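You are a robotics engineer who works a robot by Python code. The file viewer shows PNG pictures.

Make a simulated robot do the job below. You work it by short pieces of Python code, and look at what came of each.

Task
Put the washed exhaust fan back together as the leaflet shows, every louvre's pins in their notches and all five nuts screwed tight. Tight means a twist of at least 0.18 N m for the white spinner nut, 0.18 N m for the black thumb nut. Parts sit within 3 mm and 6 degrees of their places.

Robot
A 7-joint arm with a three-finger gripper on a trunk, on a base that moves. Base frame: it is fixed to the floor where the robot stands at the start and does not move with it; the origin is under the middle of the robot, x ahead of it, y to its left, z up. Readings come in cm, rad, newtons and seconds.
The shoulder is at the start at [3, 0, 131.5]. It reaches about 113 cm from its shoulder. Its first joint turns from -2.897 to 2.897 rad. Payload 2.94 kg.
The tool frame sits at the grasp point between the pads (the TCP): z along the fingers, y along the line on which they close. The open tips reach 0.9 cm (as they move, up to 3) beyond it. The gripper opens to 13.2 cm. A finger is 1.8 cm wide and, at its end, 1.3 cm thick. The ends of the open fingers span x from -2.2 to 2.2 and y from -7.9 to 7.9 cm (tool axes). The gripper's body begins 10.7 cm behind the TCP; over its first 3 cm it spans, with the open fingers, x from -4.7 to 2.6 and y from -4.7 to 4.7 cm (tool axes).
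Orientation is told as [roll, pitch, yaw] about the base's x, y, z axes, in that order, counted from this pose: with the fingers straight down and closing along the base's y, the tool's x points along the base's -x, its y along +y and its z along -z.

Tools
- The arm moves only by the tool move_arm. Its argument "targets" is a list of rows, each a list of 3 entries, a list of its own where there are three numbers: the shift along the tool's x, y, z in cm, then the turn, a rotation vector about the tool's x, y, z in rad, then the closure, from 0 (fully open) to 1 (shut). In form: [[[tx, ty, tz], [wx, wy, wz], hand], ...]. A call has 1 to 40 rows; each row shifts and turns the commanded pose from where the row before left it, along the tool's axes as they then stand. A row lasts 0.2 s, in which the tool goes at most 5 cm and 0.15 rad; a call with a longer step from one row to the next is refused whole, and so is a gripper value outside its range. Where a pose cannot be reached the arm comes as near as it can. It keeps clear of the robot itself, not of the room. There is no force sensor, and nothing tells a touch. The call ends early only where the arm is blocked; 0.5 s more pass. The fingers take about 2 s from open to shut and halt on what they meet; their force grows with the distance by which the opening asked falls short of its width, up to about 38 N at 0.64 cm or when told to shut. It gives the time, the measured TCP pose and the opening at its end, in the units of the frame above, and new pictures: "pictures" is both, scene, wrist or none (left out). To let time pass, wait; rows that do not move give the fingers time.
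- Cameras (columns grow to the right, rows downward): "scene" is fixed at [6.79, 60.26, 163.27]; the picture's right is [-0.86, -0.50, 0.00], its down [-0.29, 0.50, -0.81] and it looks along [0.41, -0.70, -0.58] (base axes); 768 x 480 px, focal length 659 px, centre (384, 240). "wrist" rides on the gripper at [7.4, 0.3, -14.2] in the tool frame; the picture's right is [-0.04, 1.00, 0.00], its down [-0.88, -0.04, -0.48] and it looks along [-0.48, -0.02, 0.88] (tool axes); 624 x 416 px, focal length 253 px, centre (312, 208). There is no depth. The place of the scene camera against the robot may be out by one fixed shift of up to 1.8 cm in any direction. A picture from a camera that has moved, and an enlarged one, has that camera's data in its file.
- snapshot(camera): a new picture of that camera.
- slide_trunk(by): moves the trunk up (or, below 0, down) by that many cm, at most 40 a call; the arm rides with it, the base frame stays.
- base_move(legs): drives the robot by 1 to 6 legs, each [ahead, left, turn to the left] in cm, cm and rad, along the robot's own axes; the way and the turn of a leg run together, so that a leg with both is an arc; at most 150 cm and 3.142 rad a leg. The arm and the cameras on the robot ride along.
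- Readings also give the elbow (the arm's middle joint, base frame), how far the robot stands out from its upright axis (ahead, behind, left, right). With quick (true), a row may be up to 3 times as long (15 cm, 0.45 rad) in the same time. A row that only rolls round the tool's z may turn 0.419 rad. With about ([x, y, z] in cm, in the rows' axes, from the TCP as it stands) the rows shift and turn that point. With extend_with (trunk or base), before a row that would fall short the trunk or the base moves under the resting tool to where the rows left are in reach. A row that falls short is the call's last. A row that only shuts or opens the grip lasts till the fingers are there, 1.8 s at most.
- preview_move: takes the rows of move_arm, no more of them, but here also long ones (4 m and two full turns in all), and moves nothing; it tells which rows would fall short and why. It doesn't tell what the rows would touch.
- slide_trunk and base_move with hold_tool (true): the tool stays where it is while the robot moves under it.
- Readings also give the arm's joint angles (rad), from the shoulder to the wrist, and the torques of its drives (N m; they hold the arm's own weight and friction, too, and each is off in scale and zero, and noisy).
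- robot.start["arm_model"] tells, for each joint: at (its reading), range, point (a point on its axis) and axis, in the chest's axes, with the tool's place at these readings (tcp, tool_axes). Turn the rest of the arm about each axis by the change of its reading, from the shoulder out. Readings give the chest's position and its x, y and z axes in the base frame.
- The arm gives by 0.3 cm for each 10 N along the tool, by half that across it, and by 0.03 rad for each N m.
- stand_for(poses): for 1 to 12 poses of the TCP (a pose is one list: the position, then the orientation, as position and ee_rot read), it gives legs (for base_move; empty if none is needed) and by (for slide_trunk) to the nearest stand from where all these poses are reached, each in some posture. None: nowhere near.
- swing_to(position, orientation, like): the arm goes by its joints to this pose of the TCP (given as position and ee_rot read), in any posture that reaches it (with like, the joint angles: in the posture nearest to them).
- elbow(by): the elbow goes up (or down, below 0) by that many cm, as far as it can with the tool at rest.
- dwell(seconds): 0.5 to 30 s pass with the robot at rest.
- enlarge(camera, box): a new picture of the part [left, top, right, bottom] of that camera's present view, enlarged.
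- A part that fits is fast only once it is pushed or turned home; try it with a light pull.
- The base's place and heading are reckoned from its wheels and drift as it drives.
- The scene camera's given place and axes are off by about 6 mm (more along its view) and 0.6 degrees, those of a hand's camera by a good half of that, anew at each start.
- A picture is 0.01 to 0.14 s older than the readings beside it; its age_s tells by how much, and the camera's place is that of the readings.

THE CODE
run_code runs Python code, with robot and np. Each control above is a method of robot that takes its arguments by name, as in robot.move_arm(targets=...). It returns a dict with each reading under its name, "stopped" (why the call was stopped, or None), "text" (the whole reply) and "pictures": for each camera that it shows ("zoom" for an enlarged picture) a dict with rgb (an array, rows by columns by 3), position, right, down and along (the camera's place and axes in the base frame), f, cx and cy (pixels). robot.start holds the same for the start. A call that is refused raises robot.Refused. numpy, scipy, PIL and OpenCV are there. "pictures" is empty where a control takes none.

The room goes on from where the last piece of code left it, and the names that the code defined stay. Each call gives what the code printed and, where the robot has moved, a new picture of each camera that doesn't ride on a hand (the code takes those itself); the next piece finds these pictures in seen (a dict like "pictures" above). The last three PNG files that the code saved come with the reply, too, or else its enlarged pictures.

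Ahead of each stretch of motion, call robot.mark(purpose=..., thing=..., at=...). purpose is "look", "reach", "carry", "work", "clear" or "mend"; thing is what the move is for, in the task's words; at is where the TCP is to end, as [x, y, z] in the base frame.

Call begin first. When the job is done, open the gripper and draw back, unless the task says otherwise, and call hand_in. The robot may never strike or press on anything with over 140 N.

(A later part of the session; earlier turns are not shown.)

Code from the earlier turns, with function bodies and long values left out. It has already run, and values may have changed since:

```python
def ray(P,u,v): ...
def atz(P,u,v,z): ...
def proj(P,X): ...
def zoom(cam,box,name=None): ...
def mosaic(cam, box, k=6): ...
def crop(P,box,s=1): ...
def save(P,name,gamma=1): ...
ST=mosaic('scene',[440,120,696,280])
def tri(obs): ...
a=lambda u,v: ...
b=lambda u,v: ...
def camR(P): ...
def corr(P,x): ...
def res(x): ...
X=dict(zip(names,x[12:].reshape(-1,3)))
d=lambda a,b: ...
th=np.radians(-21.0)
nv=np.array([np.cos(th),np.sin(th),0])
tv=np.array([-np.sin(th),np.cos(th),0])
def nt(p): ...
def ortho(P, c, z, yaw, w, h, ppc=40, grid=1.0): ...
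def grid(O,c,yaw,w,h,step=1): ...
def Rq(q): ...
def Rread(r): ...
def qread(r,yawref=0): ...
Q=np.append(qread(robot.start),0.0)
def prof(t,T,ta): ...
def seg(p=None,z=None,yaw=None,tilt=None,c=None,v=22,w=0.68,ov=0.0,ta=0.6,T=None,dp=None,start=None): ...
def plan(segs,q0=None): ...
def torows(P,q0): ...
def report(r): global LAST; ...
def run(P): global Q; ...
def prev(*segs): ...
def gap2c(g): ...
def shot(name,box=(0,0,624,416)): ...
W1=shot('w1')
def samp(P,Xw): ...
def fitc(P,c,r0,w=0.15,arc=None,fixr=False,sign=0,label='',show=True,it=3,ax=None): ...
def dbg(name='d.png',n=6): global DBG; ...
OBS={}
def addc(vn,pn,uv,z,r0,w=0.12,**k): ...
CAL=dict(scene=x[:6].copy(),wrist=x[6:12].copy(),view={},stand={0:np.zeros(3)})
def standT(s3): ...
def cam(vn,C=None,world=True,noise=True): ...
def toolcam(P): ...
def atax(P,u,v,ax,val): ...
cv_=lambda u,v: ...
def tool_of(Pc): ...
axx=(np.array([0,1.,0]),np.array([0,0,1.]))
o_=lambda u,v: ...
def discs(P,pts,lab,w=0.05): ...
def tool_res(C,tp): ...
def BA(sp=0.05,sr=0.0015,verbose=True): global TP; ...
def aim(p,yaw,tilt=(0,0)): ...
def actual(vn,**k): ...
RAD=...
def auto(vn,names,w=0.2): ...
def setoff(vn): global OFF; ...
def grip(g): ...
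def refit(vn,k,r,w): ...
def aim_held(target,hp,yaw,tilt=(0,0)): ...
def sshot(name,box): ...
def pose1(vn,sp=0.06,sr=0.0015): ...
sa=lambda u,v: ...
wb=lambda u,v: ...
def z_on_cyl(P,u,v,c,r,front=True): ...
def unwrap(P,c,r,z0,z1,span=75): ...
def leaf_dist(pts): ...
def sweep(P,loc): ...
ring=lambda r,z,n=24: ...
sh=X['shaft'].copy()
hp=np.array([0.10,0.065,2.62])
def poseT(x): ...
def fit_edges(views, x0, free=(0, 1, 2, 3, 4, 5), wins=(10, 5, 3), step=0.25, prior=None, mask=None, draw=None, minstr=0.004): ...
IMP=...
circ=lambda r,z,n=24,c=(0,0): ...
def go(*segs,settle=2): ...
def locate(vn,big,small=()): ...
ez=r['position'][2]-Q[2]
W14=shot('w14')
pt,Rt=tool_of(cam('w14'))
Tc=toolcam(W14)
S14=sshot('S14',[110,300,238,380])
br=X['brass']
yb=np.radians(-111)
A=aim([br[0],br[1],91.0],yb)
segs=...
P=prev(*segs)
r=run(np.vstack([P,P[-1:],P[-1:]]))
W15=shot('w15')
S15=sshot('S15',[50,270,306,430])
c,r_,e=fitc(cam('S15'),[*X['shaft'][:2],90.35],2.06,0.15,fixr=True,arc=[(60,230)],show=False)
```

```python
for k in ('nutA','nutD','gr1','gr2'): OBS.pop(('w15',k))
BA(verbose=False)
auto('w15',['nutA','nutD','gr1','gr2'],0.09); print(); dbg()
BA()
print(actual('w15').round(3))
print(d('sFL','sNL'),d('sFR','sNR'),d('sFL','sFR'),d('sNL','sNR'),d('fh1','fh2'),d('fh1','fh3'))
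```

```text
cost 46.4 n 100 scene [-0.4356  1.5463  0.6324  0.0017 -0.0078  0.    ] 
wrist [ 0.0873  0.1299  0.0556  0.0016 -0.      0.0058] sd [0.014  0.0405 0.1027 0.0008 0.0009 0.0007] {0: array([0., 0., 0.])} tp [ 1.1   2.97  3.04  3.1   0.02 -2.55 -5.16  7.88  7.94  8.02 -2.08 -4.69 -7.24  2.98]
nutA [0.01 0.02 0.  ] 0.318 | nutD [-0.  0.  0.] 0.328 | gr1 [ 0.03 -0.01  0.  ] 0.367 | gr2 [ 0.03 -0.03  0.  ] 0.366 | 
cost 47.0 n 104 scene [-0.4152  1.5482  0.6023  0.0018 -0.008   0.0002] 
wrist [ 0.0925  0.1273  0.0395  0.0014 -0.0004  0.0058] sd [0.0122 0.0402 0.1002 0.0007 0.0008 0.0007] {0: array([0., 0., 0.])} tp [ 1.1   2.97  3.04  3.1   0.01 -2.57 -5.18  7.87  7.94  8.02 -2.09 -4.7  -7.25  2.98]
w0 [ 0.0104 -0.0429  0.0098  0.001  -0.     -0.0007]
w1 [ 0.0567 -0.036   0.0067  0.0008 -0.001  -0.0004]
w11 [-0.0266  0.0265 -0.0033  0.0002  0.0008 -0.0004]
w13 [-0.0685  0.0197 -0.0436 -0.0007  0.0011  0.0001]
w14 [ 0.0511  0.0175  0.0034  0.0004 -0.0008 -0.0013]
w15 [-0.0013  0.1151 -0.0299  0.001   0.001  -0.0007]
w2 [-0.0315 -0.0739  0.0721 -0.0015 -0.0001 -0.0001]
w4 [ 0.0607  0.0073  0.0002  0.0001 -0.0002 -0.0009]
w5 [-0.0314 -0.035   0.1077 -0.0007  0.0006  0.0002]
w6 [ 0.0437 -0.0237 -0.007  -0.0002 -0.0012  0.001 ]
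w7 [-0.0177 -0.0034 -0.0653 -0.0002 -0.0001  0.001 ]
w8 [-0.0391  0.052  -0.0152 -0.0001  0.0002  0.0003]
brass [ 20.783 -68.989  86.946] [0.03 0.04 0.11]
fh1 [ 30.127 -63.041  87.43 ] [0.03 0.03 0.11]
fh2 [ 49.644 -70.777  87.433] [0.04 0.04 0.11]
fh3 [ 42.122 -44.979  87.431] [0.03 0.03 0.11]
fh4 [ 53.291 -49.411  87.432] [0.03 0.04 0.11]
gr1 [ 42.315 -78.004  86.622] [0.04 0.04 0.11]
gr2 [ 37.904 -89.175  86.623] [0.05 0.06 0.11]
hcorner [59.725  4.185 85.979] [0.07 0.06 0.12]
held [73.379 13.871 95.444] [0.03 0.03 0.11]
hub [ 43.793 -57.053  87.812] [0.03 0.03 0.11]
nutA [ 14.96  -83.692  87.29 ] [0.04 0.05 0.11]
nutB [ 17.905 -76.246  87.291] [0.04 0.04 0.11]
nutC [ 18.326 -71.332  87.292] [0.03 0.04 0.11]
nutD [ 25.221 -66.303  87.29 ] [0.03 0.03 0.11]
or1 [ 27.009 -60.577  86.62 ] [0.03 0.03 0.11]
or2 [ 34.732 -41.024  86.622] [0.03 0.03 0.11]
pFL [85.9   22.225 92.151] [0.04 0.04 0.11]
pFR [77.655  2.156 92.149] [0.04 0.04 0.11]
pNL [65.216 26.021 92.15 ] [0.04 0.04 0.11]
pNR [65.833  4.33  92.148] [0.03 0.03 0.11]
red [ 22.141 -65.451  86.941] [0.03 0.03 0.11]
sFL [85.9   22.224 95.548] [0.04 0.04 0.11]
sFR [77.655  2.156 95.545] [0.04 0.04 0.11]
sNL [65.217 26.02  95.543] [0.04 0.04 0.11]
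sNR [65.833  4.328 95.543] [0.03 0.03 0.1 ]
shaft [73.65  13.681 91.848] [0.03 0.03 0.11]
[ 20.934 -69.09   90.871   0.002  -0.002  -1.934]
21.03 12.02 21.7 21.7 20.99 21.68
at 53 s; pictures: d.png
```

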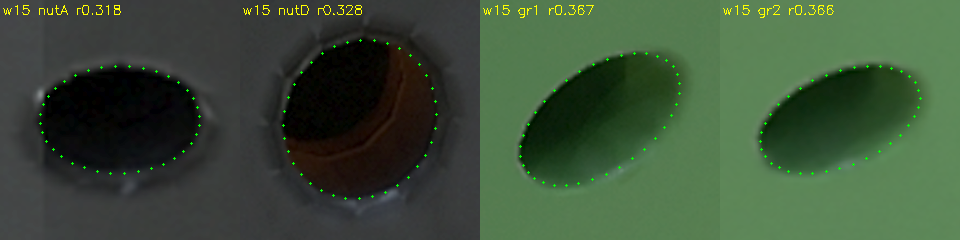

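```python
def scene_in_tool(sn,wn):
    pt,Rt=tool_of(cam(wn)); P=dict(cam(sn)); P['position']=Rt.T@(P['position']-pt)
    for a in('right','down','along'): P[a]=Rt.T@P[a]
    return P
Pt=scene_in_tool('S5','w5')
print(atax(Pt,200+288/3,130+445/3,0,-0.9),atax(Pt,200+640/3,130+467/3,0,-2.2))
print(atax(Pt,200+89/3,130+225/3,0,-1.1),atax(Pt,200+713/3,130+191/3,0,-2.4))
Pt=scene_in_tool('S14','w14')
print(atax(Pt,100+388/2.4,30+540/2.4,0,-0.9),atax(Pt,100+741/2.4,30+653/2.4,0,-2.2))
print(atax(Pt,100+228/2.4,30+342/2.4,0,-1.1),atax(Pt,100+789/2.4,30+464/2.4,0,-2.4))
Tc=toolcam(W15); print(atax(Tc,1400+610/1.3,700+562/1.3,2,2.2))
```

```text
[-0.9        -1.41237566  2.85565369] [-2.2         1.36617722  2.83570001]
[-1.1        -2.42657082 -0.14862374] [-2.4         2.47238963 -0.12923978]
[-0.9        -2.14171222  2.83407469] [-2.2         2.18446208  2.85726713]
[-1.1        -3.18832007 -0.11257012] [-2.4         3.31226962 -0.13394088]
[0.04067172 0.04009433 2.2       ]
at 53 s; pictures: none, as the robot has not moved
```

```python
TIP=2.9
setoff('w15'); a=actual('w15')
P=plan([seg(**aim_held(X['brass'],np.array([0.04,0.05,TIP-0.53]),a[5],tilt=a[3:5]),v=3)])
P=np.vstack([P,P[-1:],P[-1:]]); P[-1,6]=gap2c(1.82)
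r=run(P)
W16=shot('w16',(260,138,364,207)); save(crop(W16,[0,0,624,416],2),'b.png',0.8)
Tc=toolcam(W16); print(fitc(Tc,[0.04,0.05,TIP-0.53],0.48,0.15,show=False))
Sx=mosaic('scene',[600,160,728,240]); save(crop(Sx,[100,130,400,380],3),'c.png',0.7)
```

```text
OFF [ 0.0578 -0.1058 -0.0491  0.0011 -0.0008  0.0044]
t 55.2 pos [ 20.77 -68.89  89.42] err [0.11 0.02 0.06] [0.0022 0.0009 0.0063] gap 2.03 stop None
   J [1.321, 0.911, 0.478, 1.04, 0.002, 0.709, 0.613] tau [0.81, -37.56, -23.2, -11.43, 0.05, 0.13, -0.07] chest [0.3, -0.68, 131.47]
(array([0.02579624, 0.10754606, 2.37      ]), np.float64(0.4406147009376301), np.float64(0.01962680633471147))
at 55 s; pictures: scene, b.png, c.png
```

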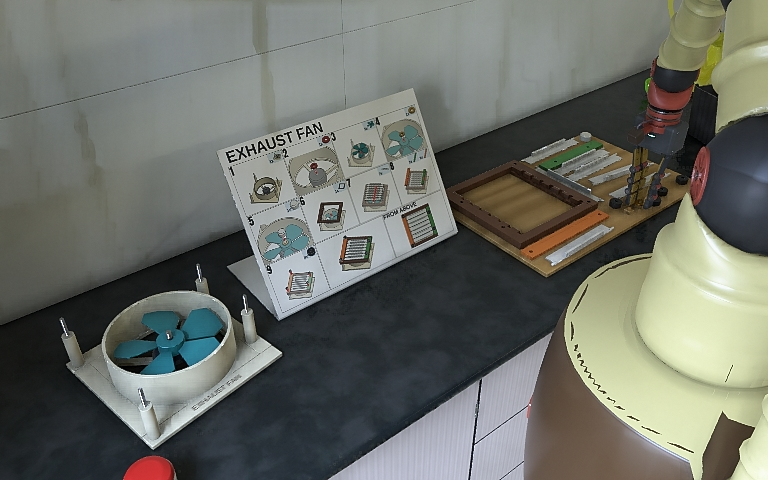

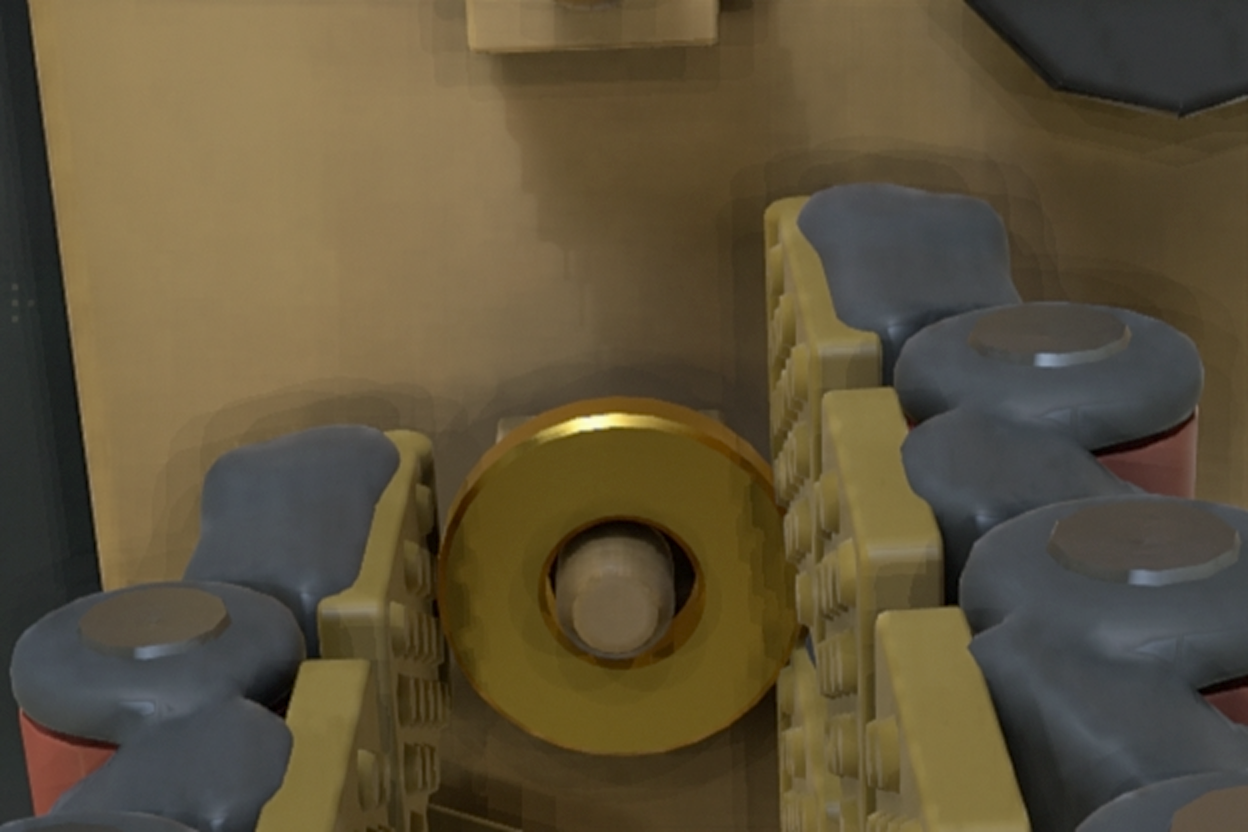

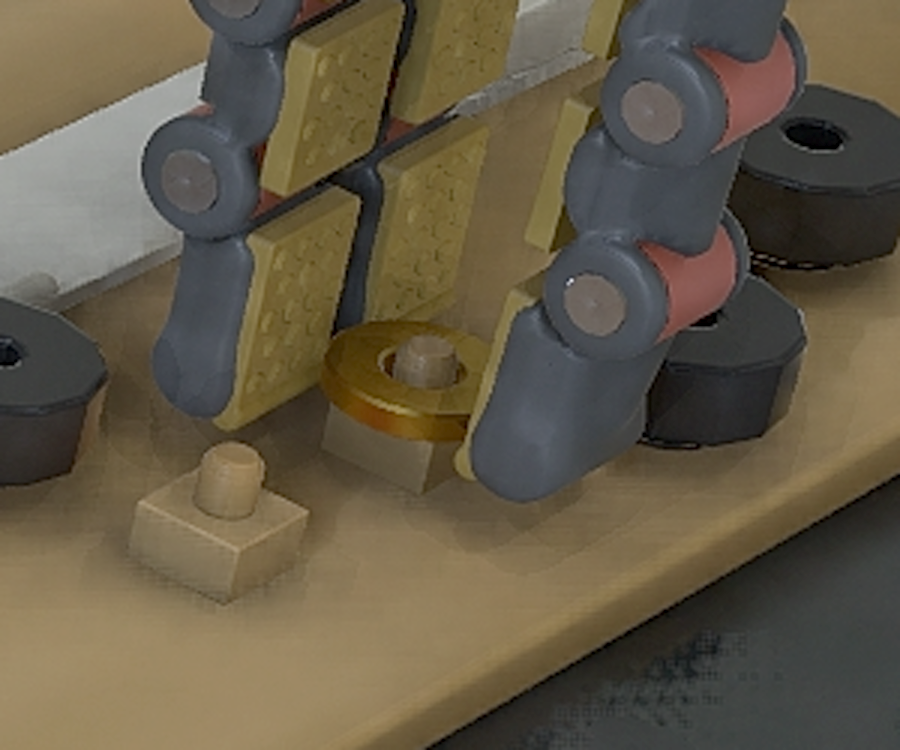

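```python
sh=X['shaft'].copy(); hp=np.array([0.026,0.1,2.37]); yh=np.radians(-40); OFF=np.array([-0.2,0.1,-0.1,-0.003,0.002,0.002])
A=aim_held([sh[0],sh[1],93.0],hp,yh)
segs=[seg(dp=[0,0,1.2],v=4),seg(z=101.5,v=16,ov=0.25),seg(p=A['p'][:2],yaw=A['yaw'],tilt=A['tilt'],v=23,ov=0.8,ta=0.8),seg(z=A['p'][2],v=9,ov=0.45)]
P=prev(*segs); print(np.array([nt(p[:3]) for p in P[-8:]]))
robot.mark(purpose='carry',thing='brass washer',at=[sh[0],sh[1],93.3])
r=run(np.vstack([P,P[-1:],P[-1:]]))
W17=shot('w17'); save(crop(W17,[0,0,3744,2496],0.4),'a.png',0.8)
S17=sshot('S17',[110,290,238,370]); save(crop(S17,[150,60,550,400],3),'c.png',0.8)
```

```text
34 rows
every row is in reach
[[ 63.23  35.01 101.5 ]
 [ 63.8   37.77 101.49]
 [ 64.04  38.91 101.09]
 [ 64.07  39.04  99.85]
 [ 64.07  39.04  98.1 ]
 [ 64.07  39.04  96.49]
 [ 64.07  39.04  95.62]
 [ 64.07  39.04  95.47]]
t 63.2 pos [73.51 13.67 95.57] err [-0.3   0.18  0.1 ] [-0.004  -0.0024  0.0051] gap 2.03 stop None
   J [-0.19, 0.813, 0.466, 1.082, -0.002, 0.771, 0.888] tau [1.59, -37.23, -23.76, -11.82, 0.1, 0.19, -0.08] chest [0.81, 0.26, 131.43]
at 63 s; pictures: scene, a.png, c.png
```

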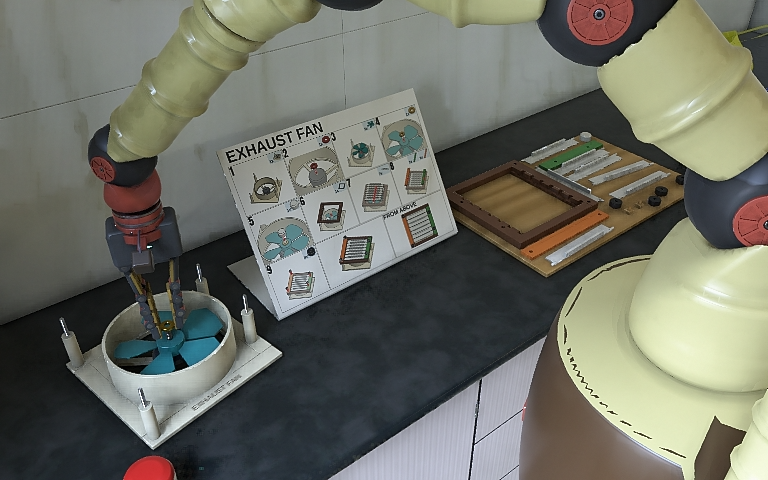

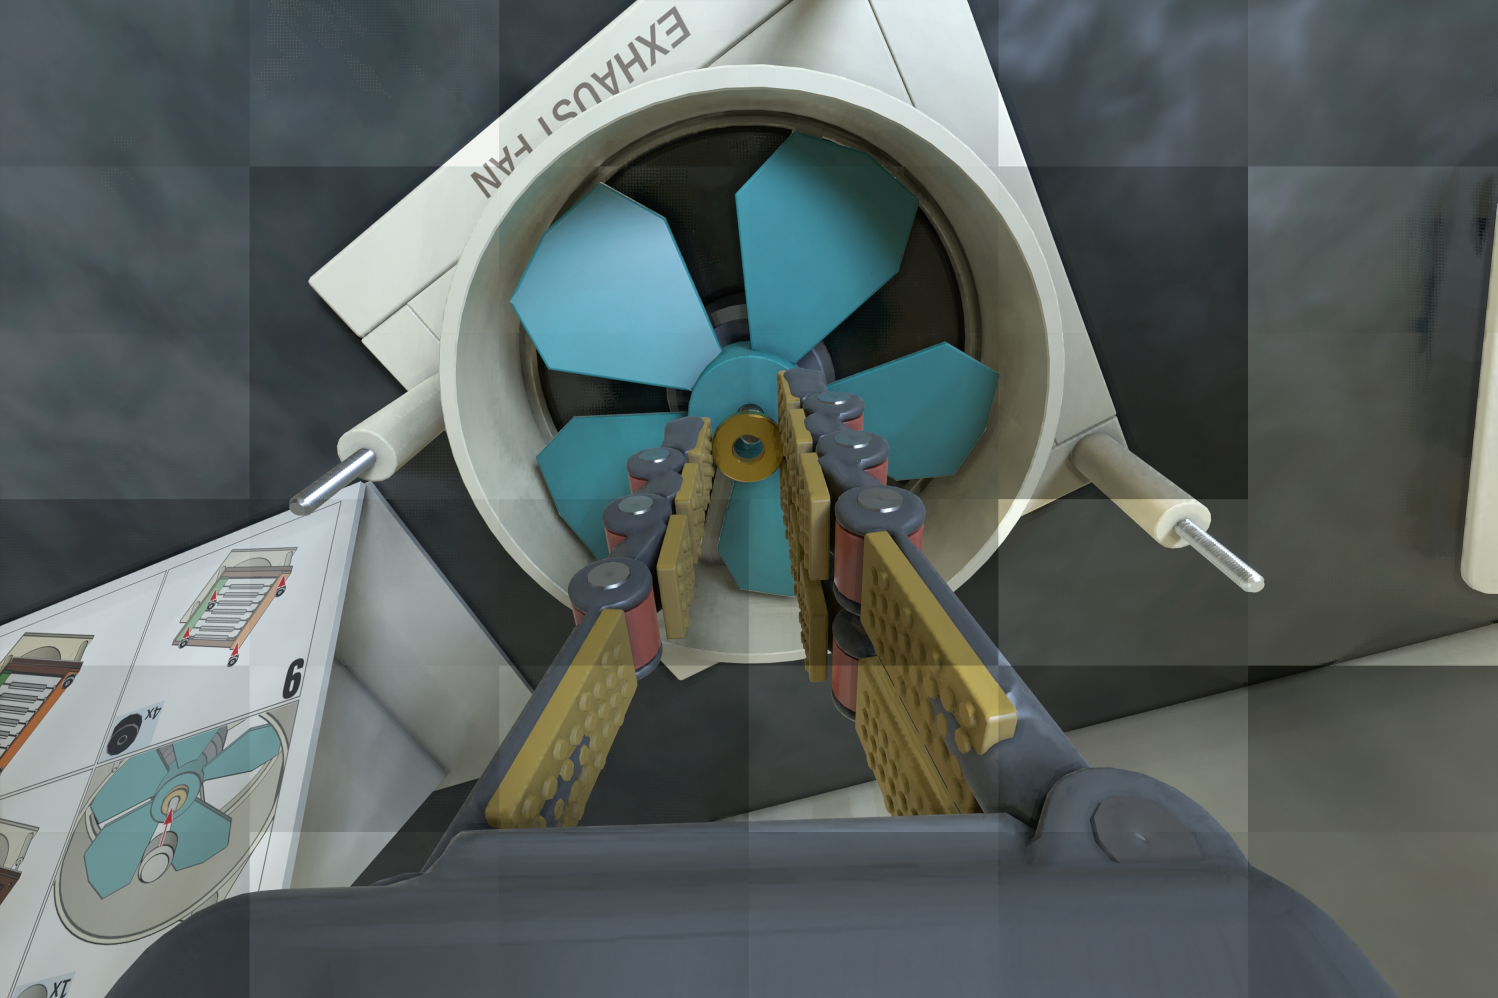

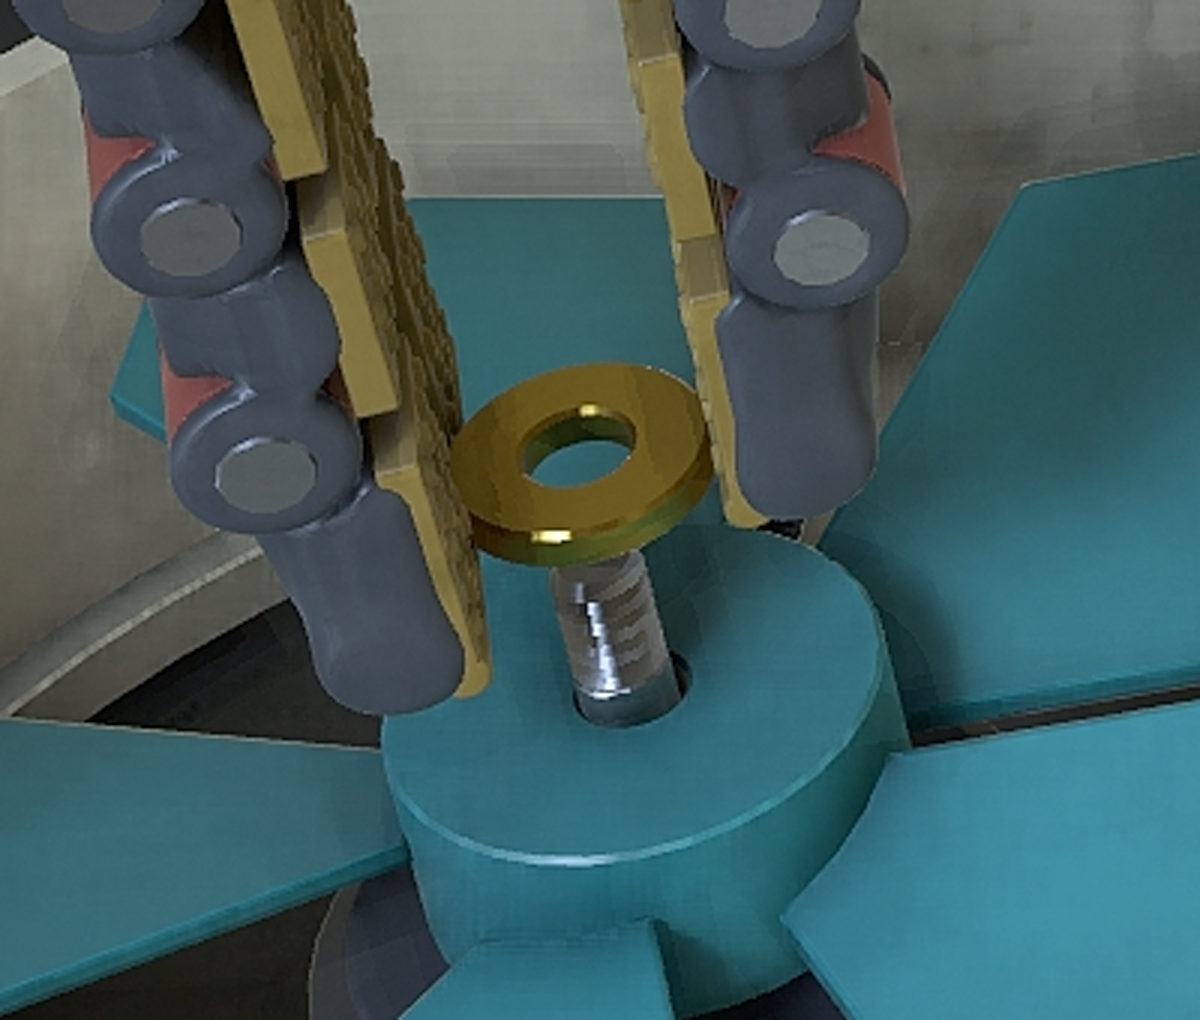

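```python
locate('w17',['pFL','pNR'],['sFL','sNR'])
BA(verbose=False); sh=X['shaft'].copy(); print(sh,CAL['view']['w17'].round(4))
pt,Rt=tool_of(cam('w17')); h0=pt+Rt@hp
c1,r1,e=fitc(cam('S17'),h0,0.5,0.1,label='S'); print(c1-sh,r1)
c2,r2,e=fitc(cam('w17'),h0,0.5,0.06,label='w'); print(c2-sh,r2)
c2,r2,e=fitc(cam('w17'),h0,1.08,0.06,label='w'); print(c2-sh,r2); dbg()
Pt=scene_in_tool('S17','w17'); Tc=toolcam(W17)
for nm,uvS,uvW,xx in (('R1',(150+266/3,60+476/3),(834*2.5,398*2.5),2.4),('L1',(150+822/3,60+250/3),(655*2.5,456*2.5),1.1)):
    c,_,_=fitc(Tc,atax(Tc,*uvW,0,xx),0.385,0.07,ax=axx,fixr=True,label=nm)
    print(nm,c,atax(Pt,*uvS,0,xx),tri([(Tc,*proj(Tc,c)),(Pt,*uvS)]))
print('tips',atax(Pt,150+471/3,60+697/3,0,2.17),atax(Pt,150+745/3,60+527/3,0,0.87)); DBG=[]
```

```text
pFL [-0.03 -0.1   0.  ] 0.909 | pNR [-0.05 -0.06  0.  ] 0.909 | 
w17 noise [ 0.0233  0.0567  0.006   0.0005 -0.0002  0.0012] res {'pFL': 0.5, 'pNR': 0.3}
sFL [0.03 0.01 0.  ]
sNR [-0.01 -0.01  0.  ]
w17 noise [ 0.0278  0.0547 -0.0124  0.0004 -0.0001  0.0014] res {'pFL': 1.3, 'pNR': 0.9, 'sFL': 0.2, 'sNR': 0.1}
off [-0.275   0.0842  0.0742 -0.0059 -0.0038  0.004 ]
cost 48.5 n 108 scene [-0.4284  1.5373  0.6224  0.0019 -0.0078  0.0002] 
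wrist [ 0.0913  0.1288  0.0292  0.0014 -0.0003  0.0059] sd [0.0121 0.0401 0.0883 0.0007 0.0007 0.0006] {0: array([0., 0., 0.])} tp [ 1.11  2.97  3.04  3.1  -0.   -2.58 -5.18  7.88  7.94  8.02 -2.1  -4.71 -7.26  2.98]
[73.64548002 13.6680988  91.86362696] [ 0.0248  0.0344 -0.0113  0.0004 -0.0002  0.0013]
[-0.10243524 -0.04249526  1.31189447] 0.5015507353310179
[-0.10746287 -0.05321445  1.31189447] 0.4852477731656739
[-0.1042497  -0.04991213  1.31189447] 1.0686808076443102
R1 [2.4        2.26781628 0.01014866] [ 2.4         2.24580823 -0.05743088] (array([ 2.43375972,  2.24863704, -0.08689111]), [array([ 0.00000524, -0.00651258,  0.00084456]), array([-0.00000524,  0.00651258, -0.00084456])])
L1 [ 1.1        -2.29037136 -0.01377814] [ 1.1        -2.28889777 -0.04027846] (array([ 1.11466357, -2.28655332, -0.05065297]), [array([-0.00100221, -0.00303489, -0.00101789]), array([0.00100221, 0.00303489, 0.00101789])])
tips [2.17       1.19594444 2.97651258] [ 0.87       -1.14898977  2.94733106]
at 63 s; pictures: d.png
```

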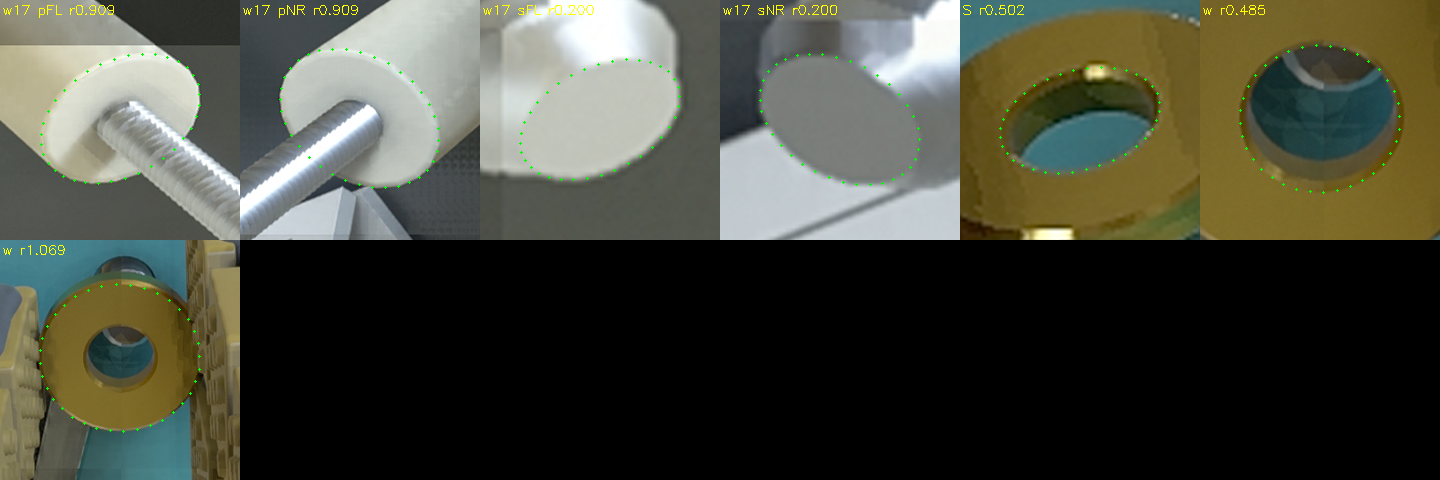

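```python
r=go(seg(dp=[0.105,0.05,-0.85],v=3),settle=1)
W18=shot('w18'); locate('w18',['pFL','pNR'],['sFL','sNR']); DBG=[]
pt,Rt=tool_of(cam('w18')); e=pt+Rt@hp-sh; print(e)
if np.hypot(*e[:2])<0.09:
    r=go(seg(dp=[-e[0],-e[1],-(e[2]+0.88)],v=2),settle=0)
    robot.mark(purpose='clear',thing='brass washer',at=[sh[0],sh[1],100.0])
    r=run(grip(3.0))
S18=sshot('S18',[110,290,238,370]); save(crop(S18,[150,60,550,400],3),'c.png',0.8)
```

```text
t 64.1 pos [73.56 13.61 94.6 ] err [-0.35  0.07 -0.02] [-0.0048 -0.0017  0.0051] gap 2.03 stop None
   J [-0.192, 0.829, 0.468, 1.072, -0.003, 0.763, 0.89] tau [1.16, -37.6, -23.81, -11.66, -0.06, 0.12, -0.14] chest [0.85, 0.27, 131.43]
pFL [0.05 0.02 0.  ] 0.911 | pNR [0.03 0.02 0.  ] 0.907 | 
w18 noise [-0.0241 -0.012  -0.0065 -0.0003  0.0005  0.    ] res {'pFL': 0.2, 'pNR': 0.1}
sFL [0.03 0.   0.  ]
sNR [ 0.   -0.02  0.  ]
w18 noise [-0.0307 -0.0082 -0.0243 -0.0004  0.0004  0.    ] res {'pFL': 1.0, 'pNR': 1.2, 'sFL': 0.2, 'sNR': 0.2}
off [-0.3225  0.1293 -0.0231 -0.0042 -0.0025  0.0047]
[-0.00284513  0.08904931  0.36337301]
t 65.7 pos [73.51 13.65 93.39] err [-0.4   0.2   0.01] [-0.0048 -0.0017  0.0051] gap 2.03 stop None
   J [-0.19, 0.85, 0.469, 1.061, -0.003, 0.752, 0.888] tau [1.8, -37.72, -23.68, -11.85, -0.02, 0.0, -0.08] chest [0.81, 0.27, 131.43]
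t 66.6 pos [73.55 13.7  93.39] err [-0.36  0.25  0.01] [-0.0048 -0.0017  0.0051] gap 3.0 stop None
   J [-0.192, 0.852, 0.468, 1.058, -0.003, 0.756, 0.89] tau [1.32, -37.52, -24.03, -12.22, 0.07, 0.12, 0.0] chest [0.83, 0.27, 131.43]
at 67 s; pictures: scene, c.png
```

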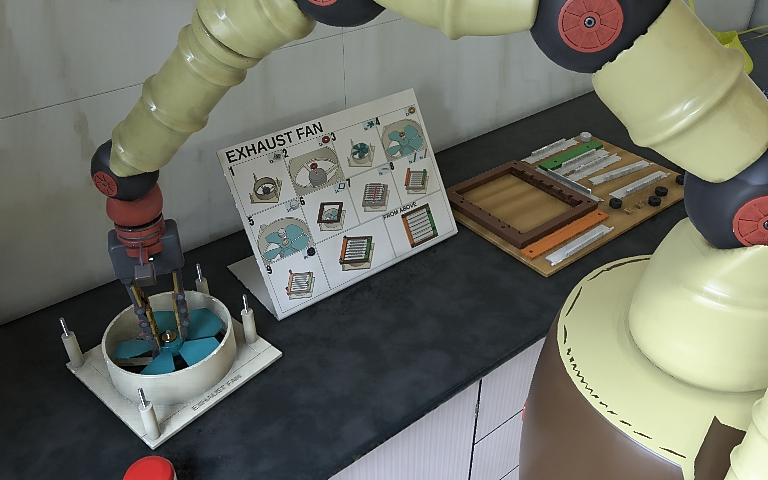

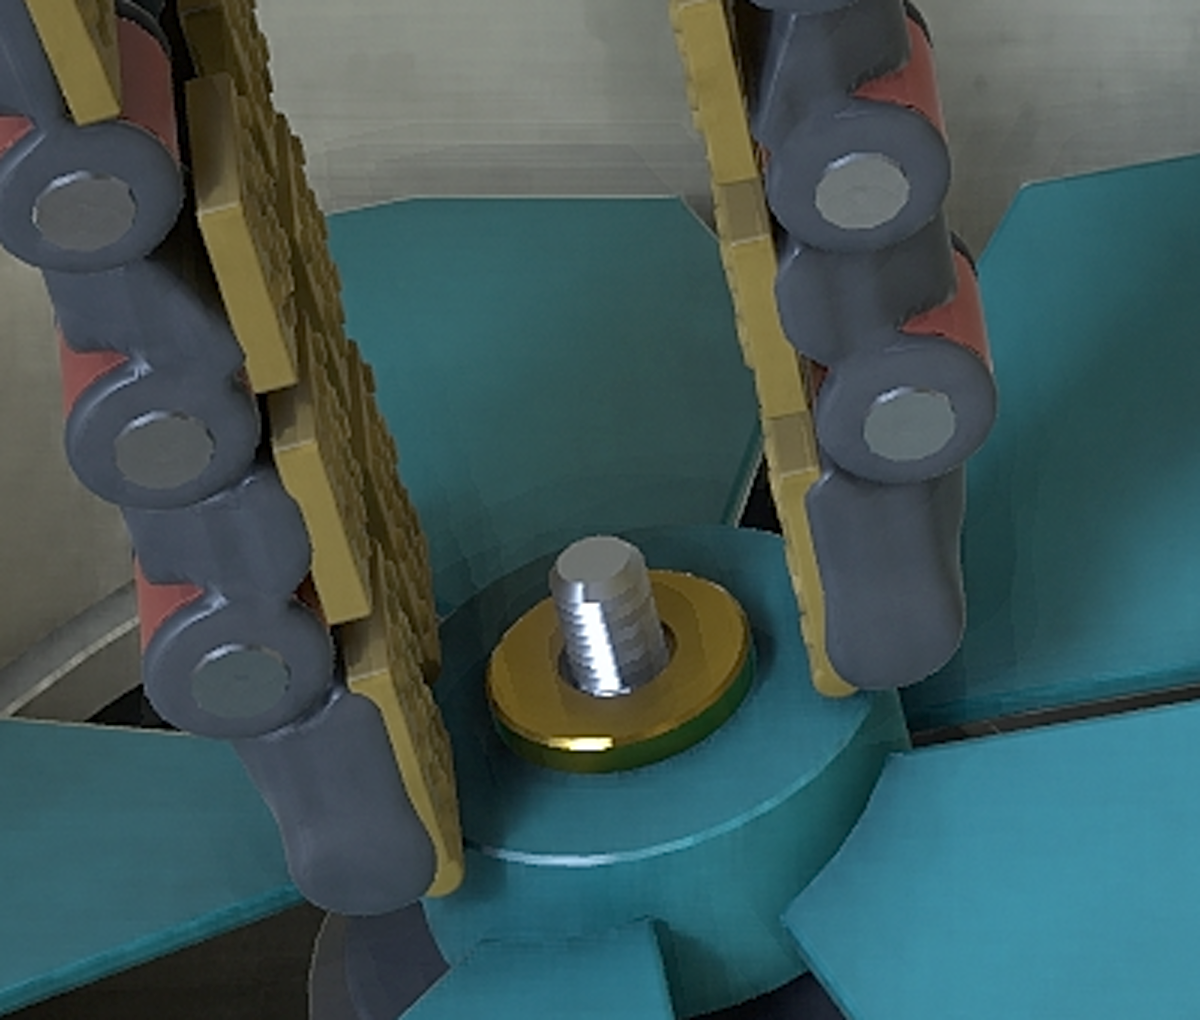

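```python
save(crop(W15,[3250,1750,3600,2020],3),'a.png',0.9); save(crop(W1,[700,1810,960,2020],4),'b.png',0.9); save(crop(ST,[810,50,940,150],8),'c.png',0.9)
c15=cam('w15'); c0=cam('w0')
for z in (40,45,50): print(z,nt(atz(c15,183*2.5,460*2.5,z)),nt(atz(c15,425*2.5,437*2.5,z)),nt(atz(c0,528*2.5,112*2.5,z)),nt(atz(c0,540*2.5,5*2.5,z)))
print('leg',nt(atz(c15,360*2.5,290*2.5,0)))
```

```text
40 [-22.89 -76.18  40.  ] [  6.31 -74.63  40.  ] [ 20.58 -73.45  40.  ] [ 10.12 -73.68  40.  ]
45 [-17.7  -74.15  45.  ] [  9.25 -72.72  45.  ] [ 20.45 -71.89  45.  ] [ 10.62 -72.11  45.  ]
50 [-12.51 -72.12  50.  ] [ 12.2  -70.81  50.  ] [ 20.33 -70.33  50.  ] [ 11.11 -70.54  50.  ]
leg [-20.26 -63.61   0.  ]
at 67 s; pictures: a.png, b.png, c.png
```

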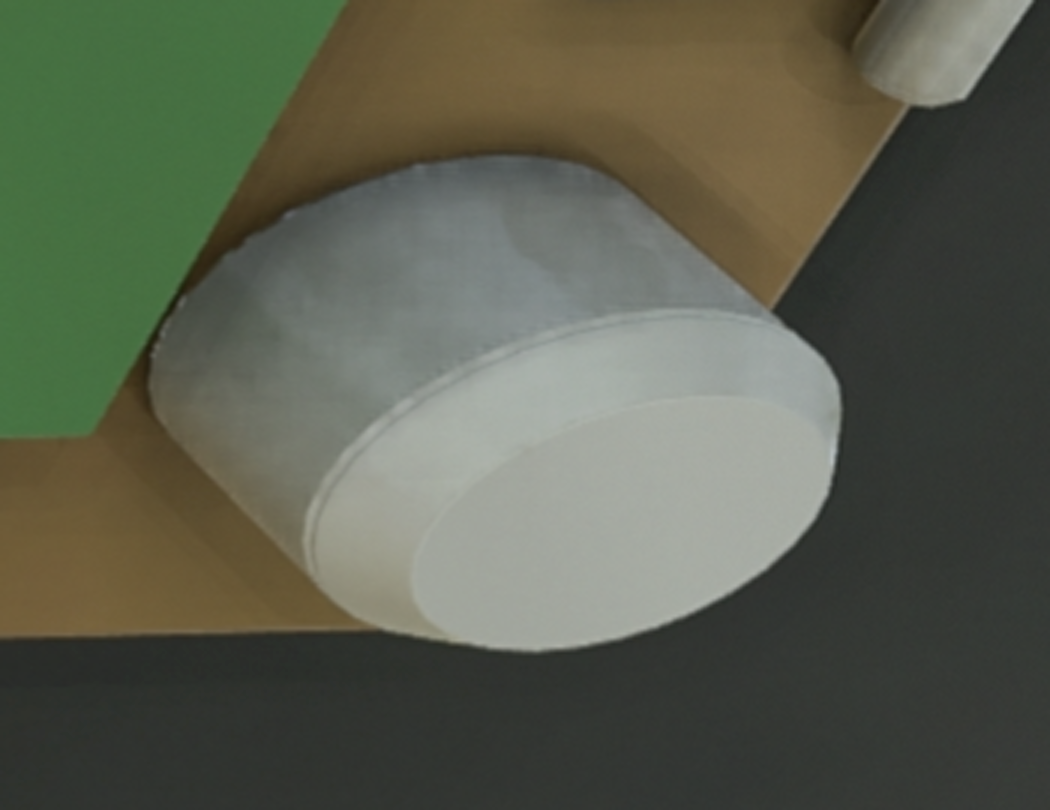

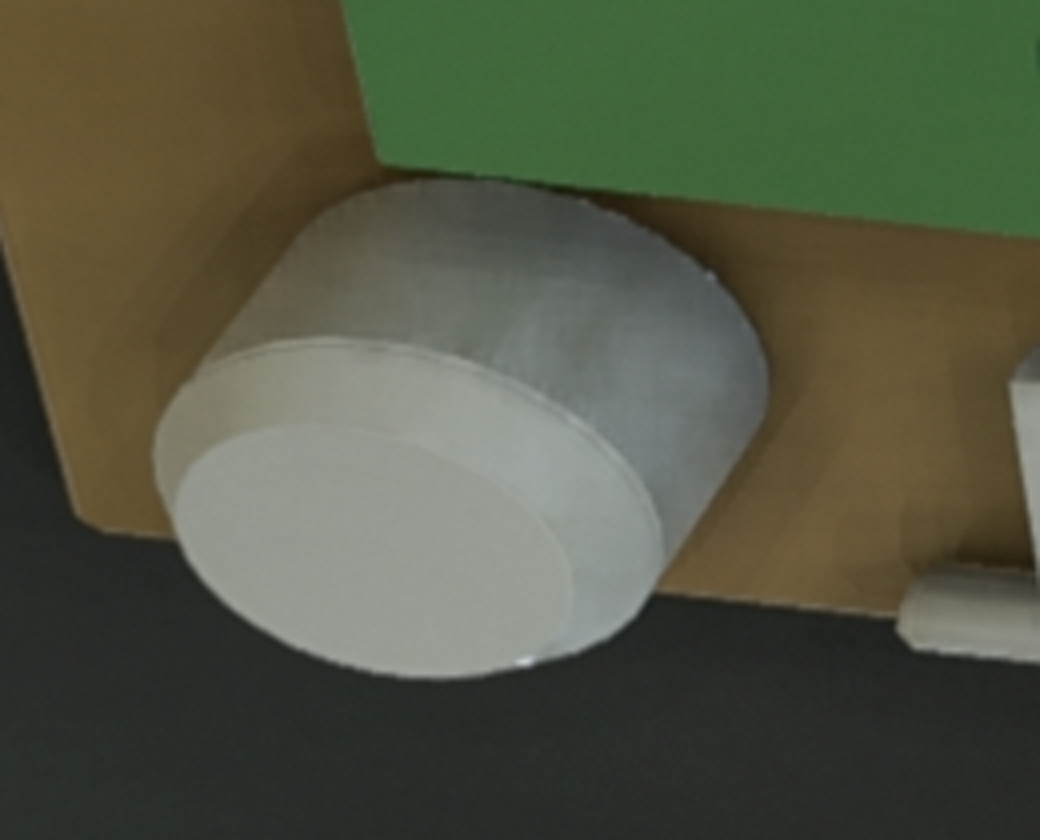

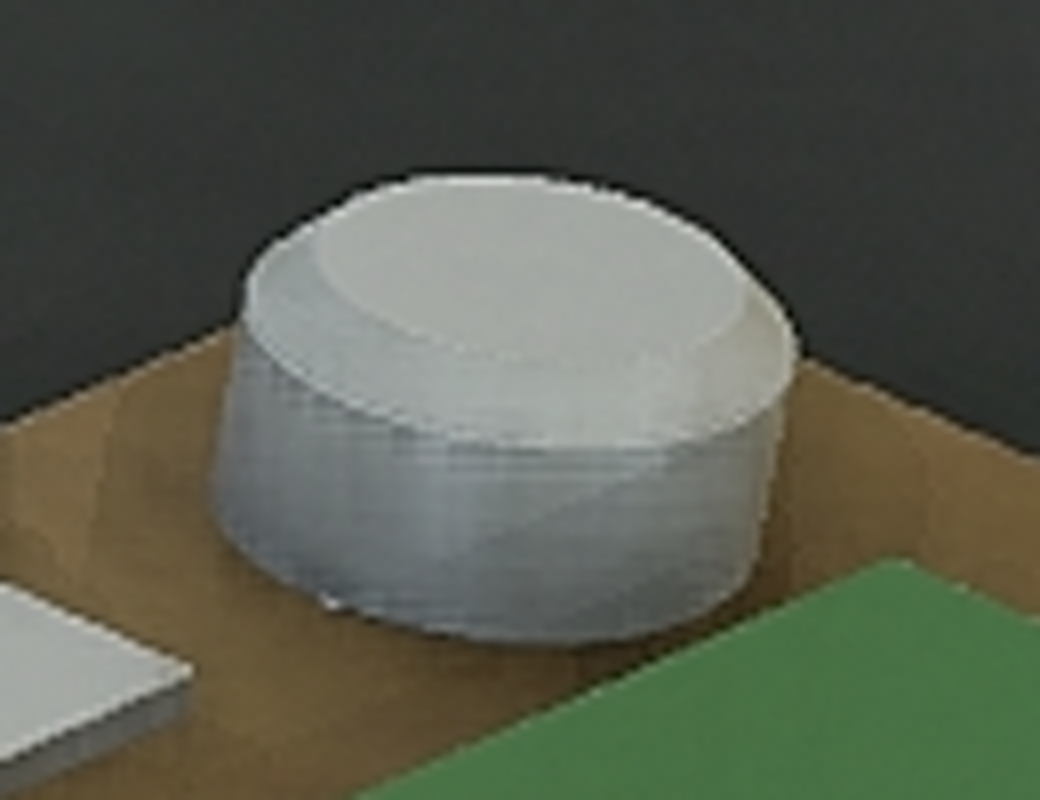

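```python
p,e=tri([(cam('w15'),3250+623/3,1750+524/3),(cam('w1'),700+373/4,1810+551/4),(cam('ST'),810+533/8,50+268/8)]); print(p,nt(p),np.round(e,2)); X['spin']=p; RAD['spin']=1.15
auto('w15',['spin'],0.1); auto('w1',['spin'],0.1); print()
X['spin'],e=tri([(cam('w15'),*OBS[('w15','spin')]),(cam('w1'),*OBS[('w1','spin')]),(cam('ST'),810+533/8,50+268/8)]); print(X['spin'],np.round(e,2))
for dz in (0.35,0.4,0.45,0.5):
    c,r_,e=fitc(cam('w15'),X['spin']-[0,0,dz],1.5,0.08,show=False); print(dz,(c-X['spin']).round(2),round(r_,3),round(e,3))
print('bottom',z_on_cyl(cam('ST'),810+545/8,50+645/8,X['spin'],1.5),'shoulder',z_on_cyl(cam('ST'),810+570/8,50+450/8,X['spin'],1.5))
DBG=[]
save(crop(W15,[2250,380,2900,780],2.2),'a.png',0.9); save(crop(W1,[1700,1200,2050,1560],3),'b.png',0.9); save(crop(ST,[610,720,830,900],6),'c.png',0.9)
```

```text
[ 40.02068173 -94.457909    87.35529264] [ 71.21 -73.84  87.36] [[-0.03 -0.01 -0.01]
 [ 0.01  0.01  0.01]
 [ 0.01  0.    0.  ]]
spin [ 0.02 -0.02  0.  ] 1.106 | spin [ 0.01 -0.    0.  ] 1.109 | 
[ 40.00783098 -94.42991172  87.37699445] [[-0.01 -0.   -0.01]
 [ 0.    0.   -0.  ]
 [ 0.01 -0.    0.01]]
0.35 [ 0.03 -0.04 -0.35] 1.431 0.01
0.4 [ 0.03 -0.07 -0.4 ] 1.466 0.017
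0.45 [ 0.03 -0.01 -0.45] 1.502 0.026
0.5 [ 0.05  0.03 -0.5 ] 1.499 0.017
bottom [ 39.29871631 -93.10811128  85.94025311] shoulder [ 39.35488767 -93.07948029  87.06268267]
at 67 s; pictures: a.png, b.png, c.png
```

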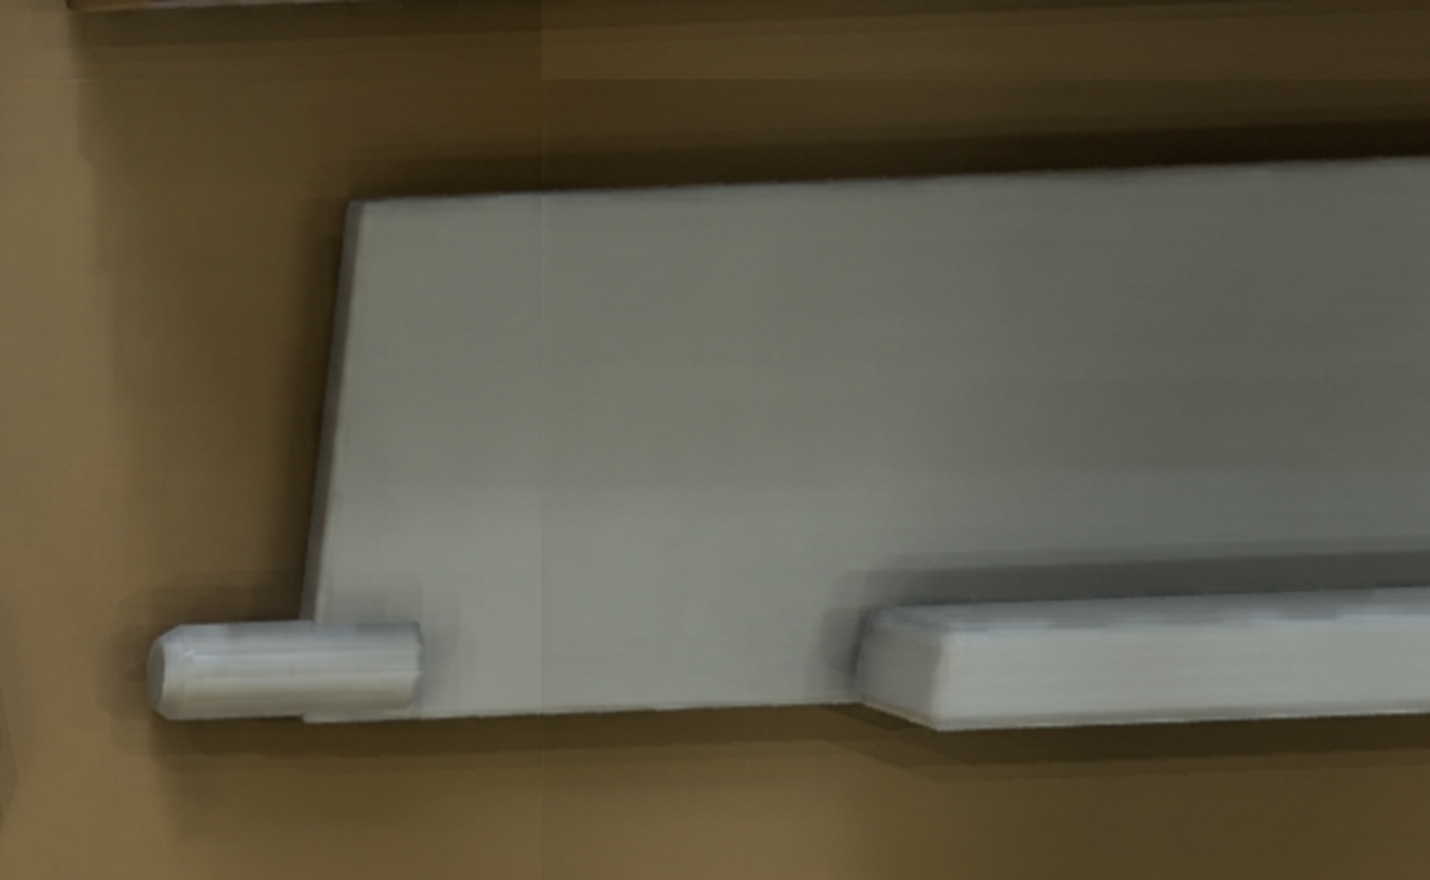

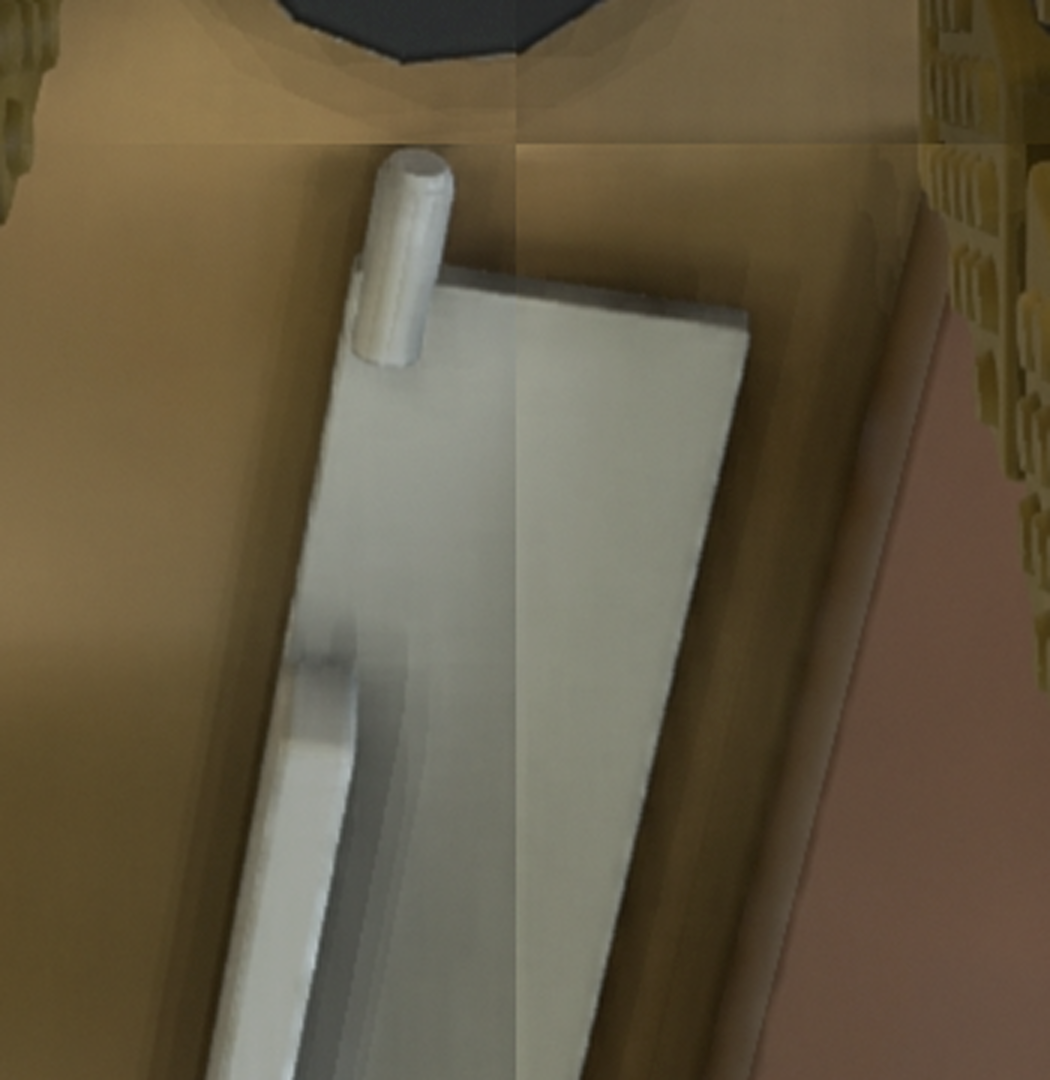

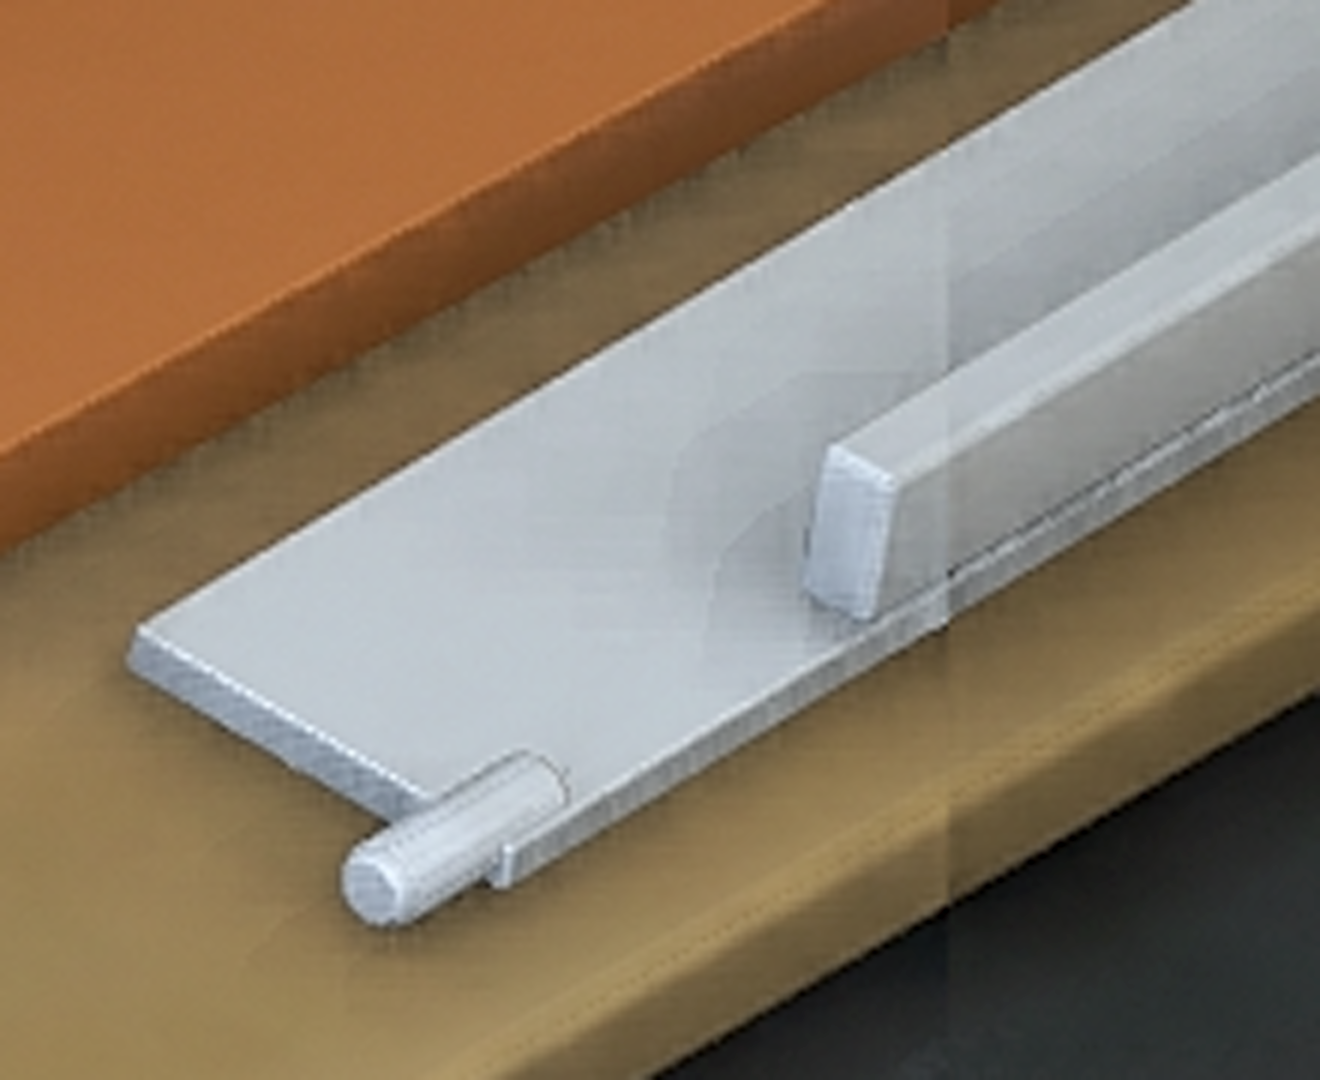

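```python
fa=lambda u,v:(cam('w15'),2250+u/2.2,380+v/2.2); fb=lambda u,v:(cam('w1'),1700+u/3,1200+v/3)
for nm,a_,b_ in [('corner',(363,203),(748,338)),('corner bottom',(349,202),(748,315)),('pinside',(316,722),(352,285)),('pin',(156,675),(420,167)),('rib in',(950,637),(345,757)),('rib out',(945,724),(282,748))]:
    p,e=tri([fa(*a_),fb(*b_)]); print(nm,nt(p),np.linalg.norm(e[0]).round(3))
cT=cam('ST'); 
for nm,uv,z in [('L1 pinL',(674,868),86.0),('L1 pinR',(1040,647),86.0),('L1 c1',(634,825),86.0),('L1 c2',(969,626),86.0),('L1 rib1',(753,797),87.0),('L1 rib2',(980,662),87.0)]: print(nm,nt(atz(cT,*uv,z)))
O=ortho(cam('w15'),X['nutD']+12*nv-12*tv,86.0,th,32,34,40); save(grid(O,0,th,32,34),'a.png',0.8); print(nt(X['nutD']+12*nv-12*tv))
```

```text
corner [ 50.7  -50.37  86.26] 0.016
corner bottom [ 50.72 -50.36  85.95] 0.004
pinside [ 50.78 -52.87  86.16] 0.01
pin [ 49.89 -52.58  86.17] 0.003
rib in [ 53.66 -52.46  87.1 ] 0.021
rib out [ 53.73 -52.87  87.03] 0.007
L1 pinL [ 42.34 -26.5   86.  ]
L1 pinR [ 42.61 -45.76  86.  ]
L1 c1 [ 44.6  -27.27  86.  ]
L1 c2 [ 44.89 -44.95  86.  ]
L1 rib1 [ 42.42 -30.21  87.  ]
L1 rib2 [ 42.55 -42.08  87.  ]
[ 59.3  -64.86  87.3 ]
at 67 s; pictures: a.png
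```

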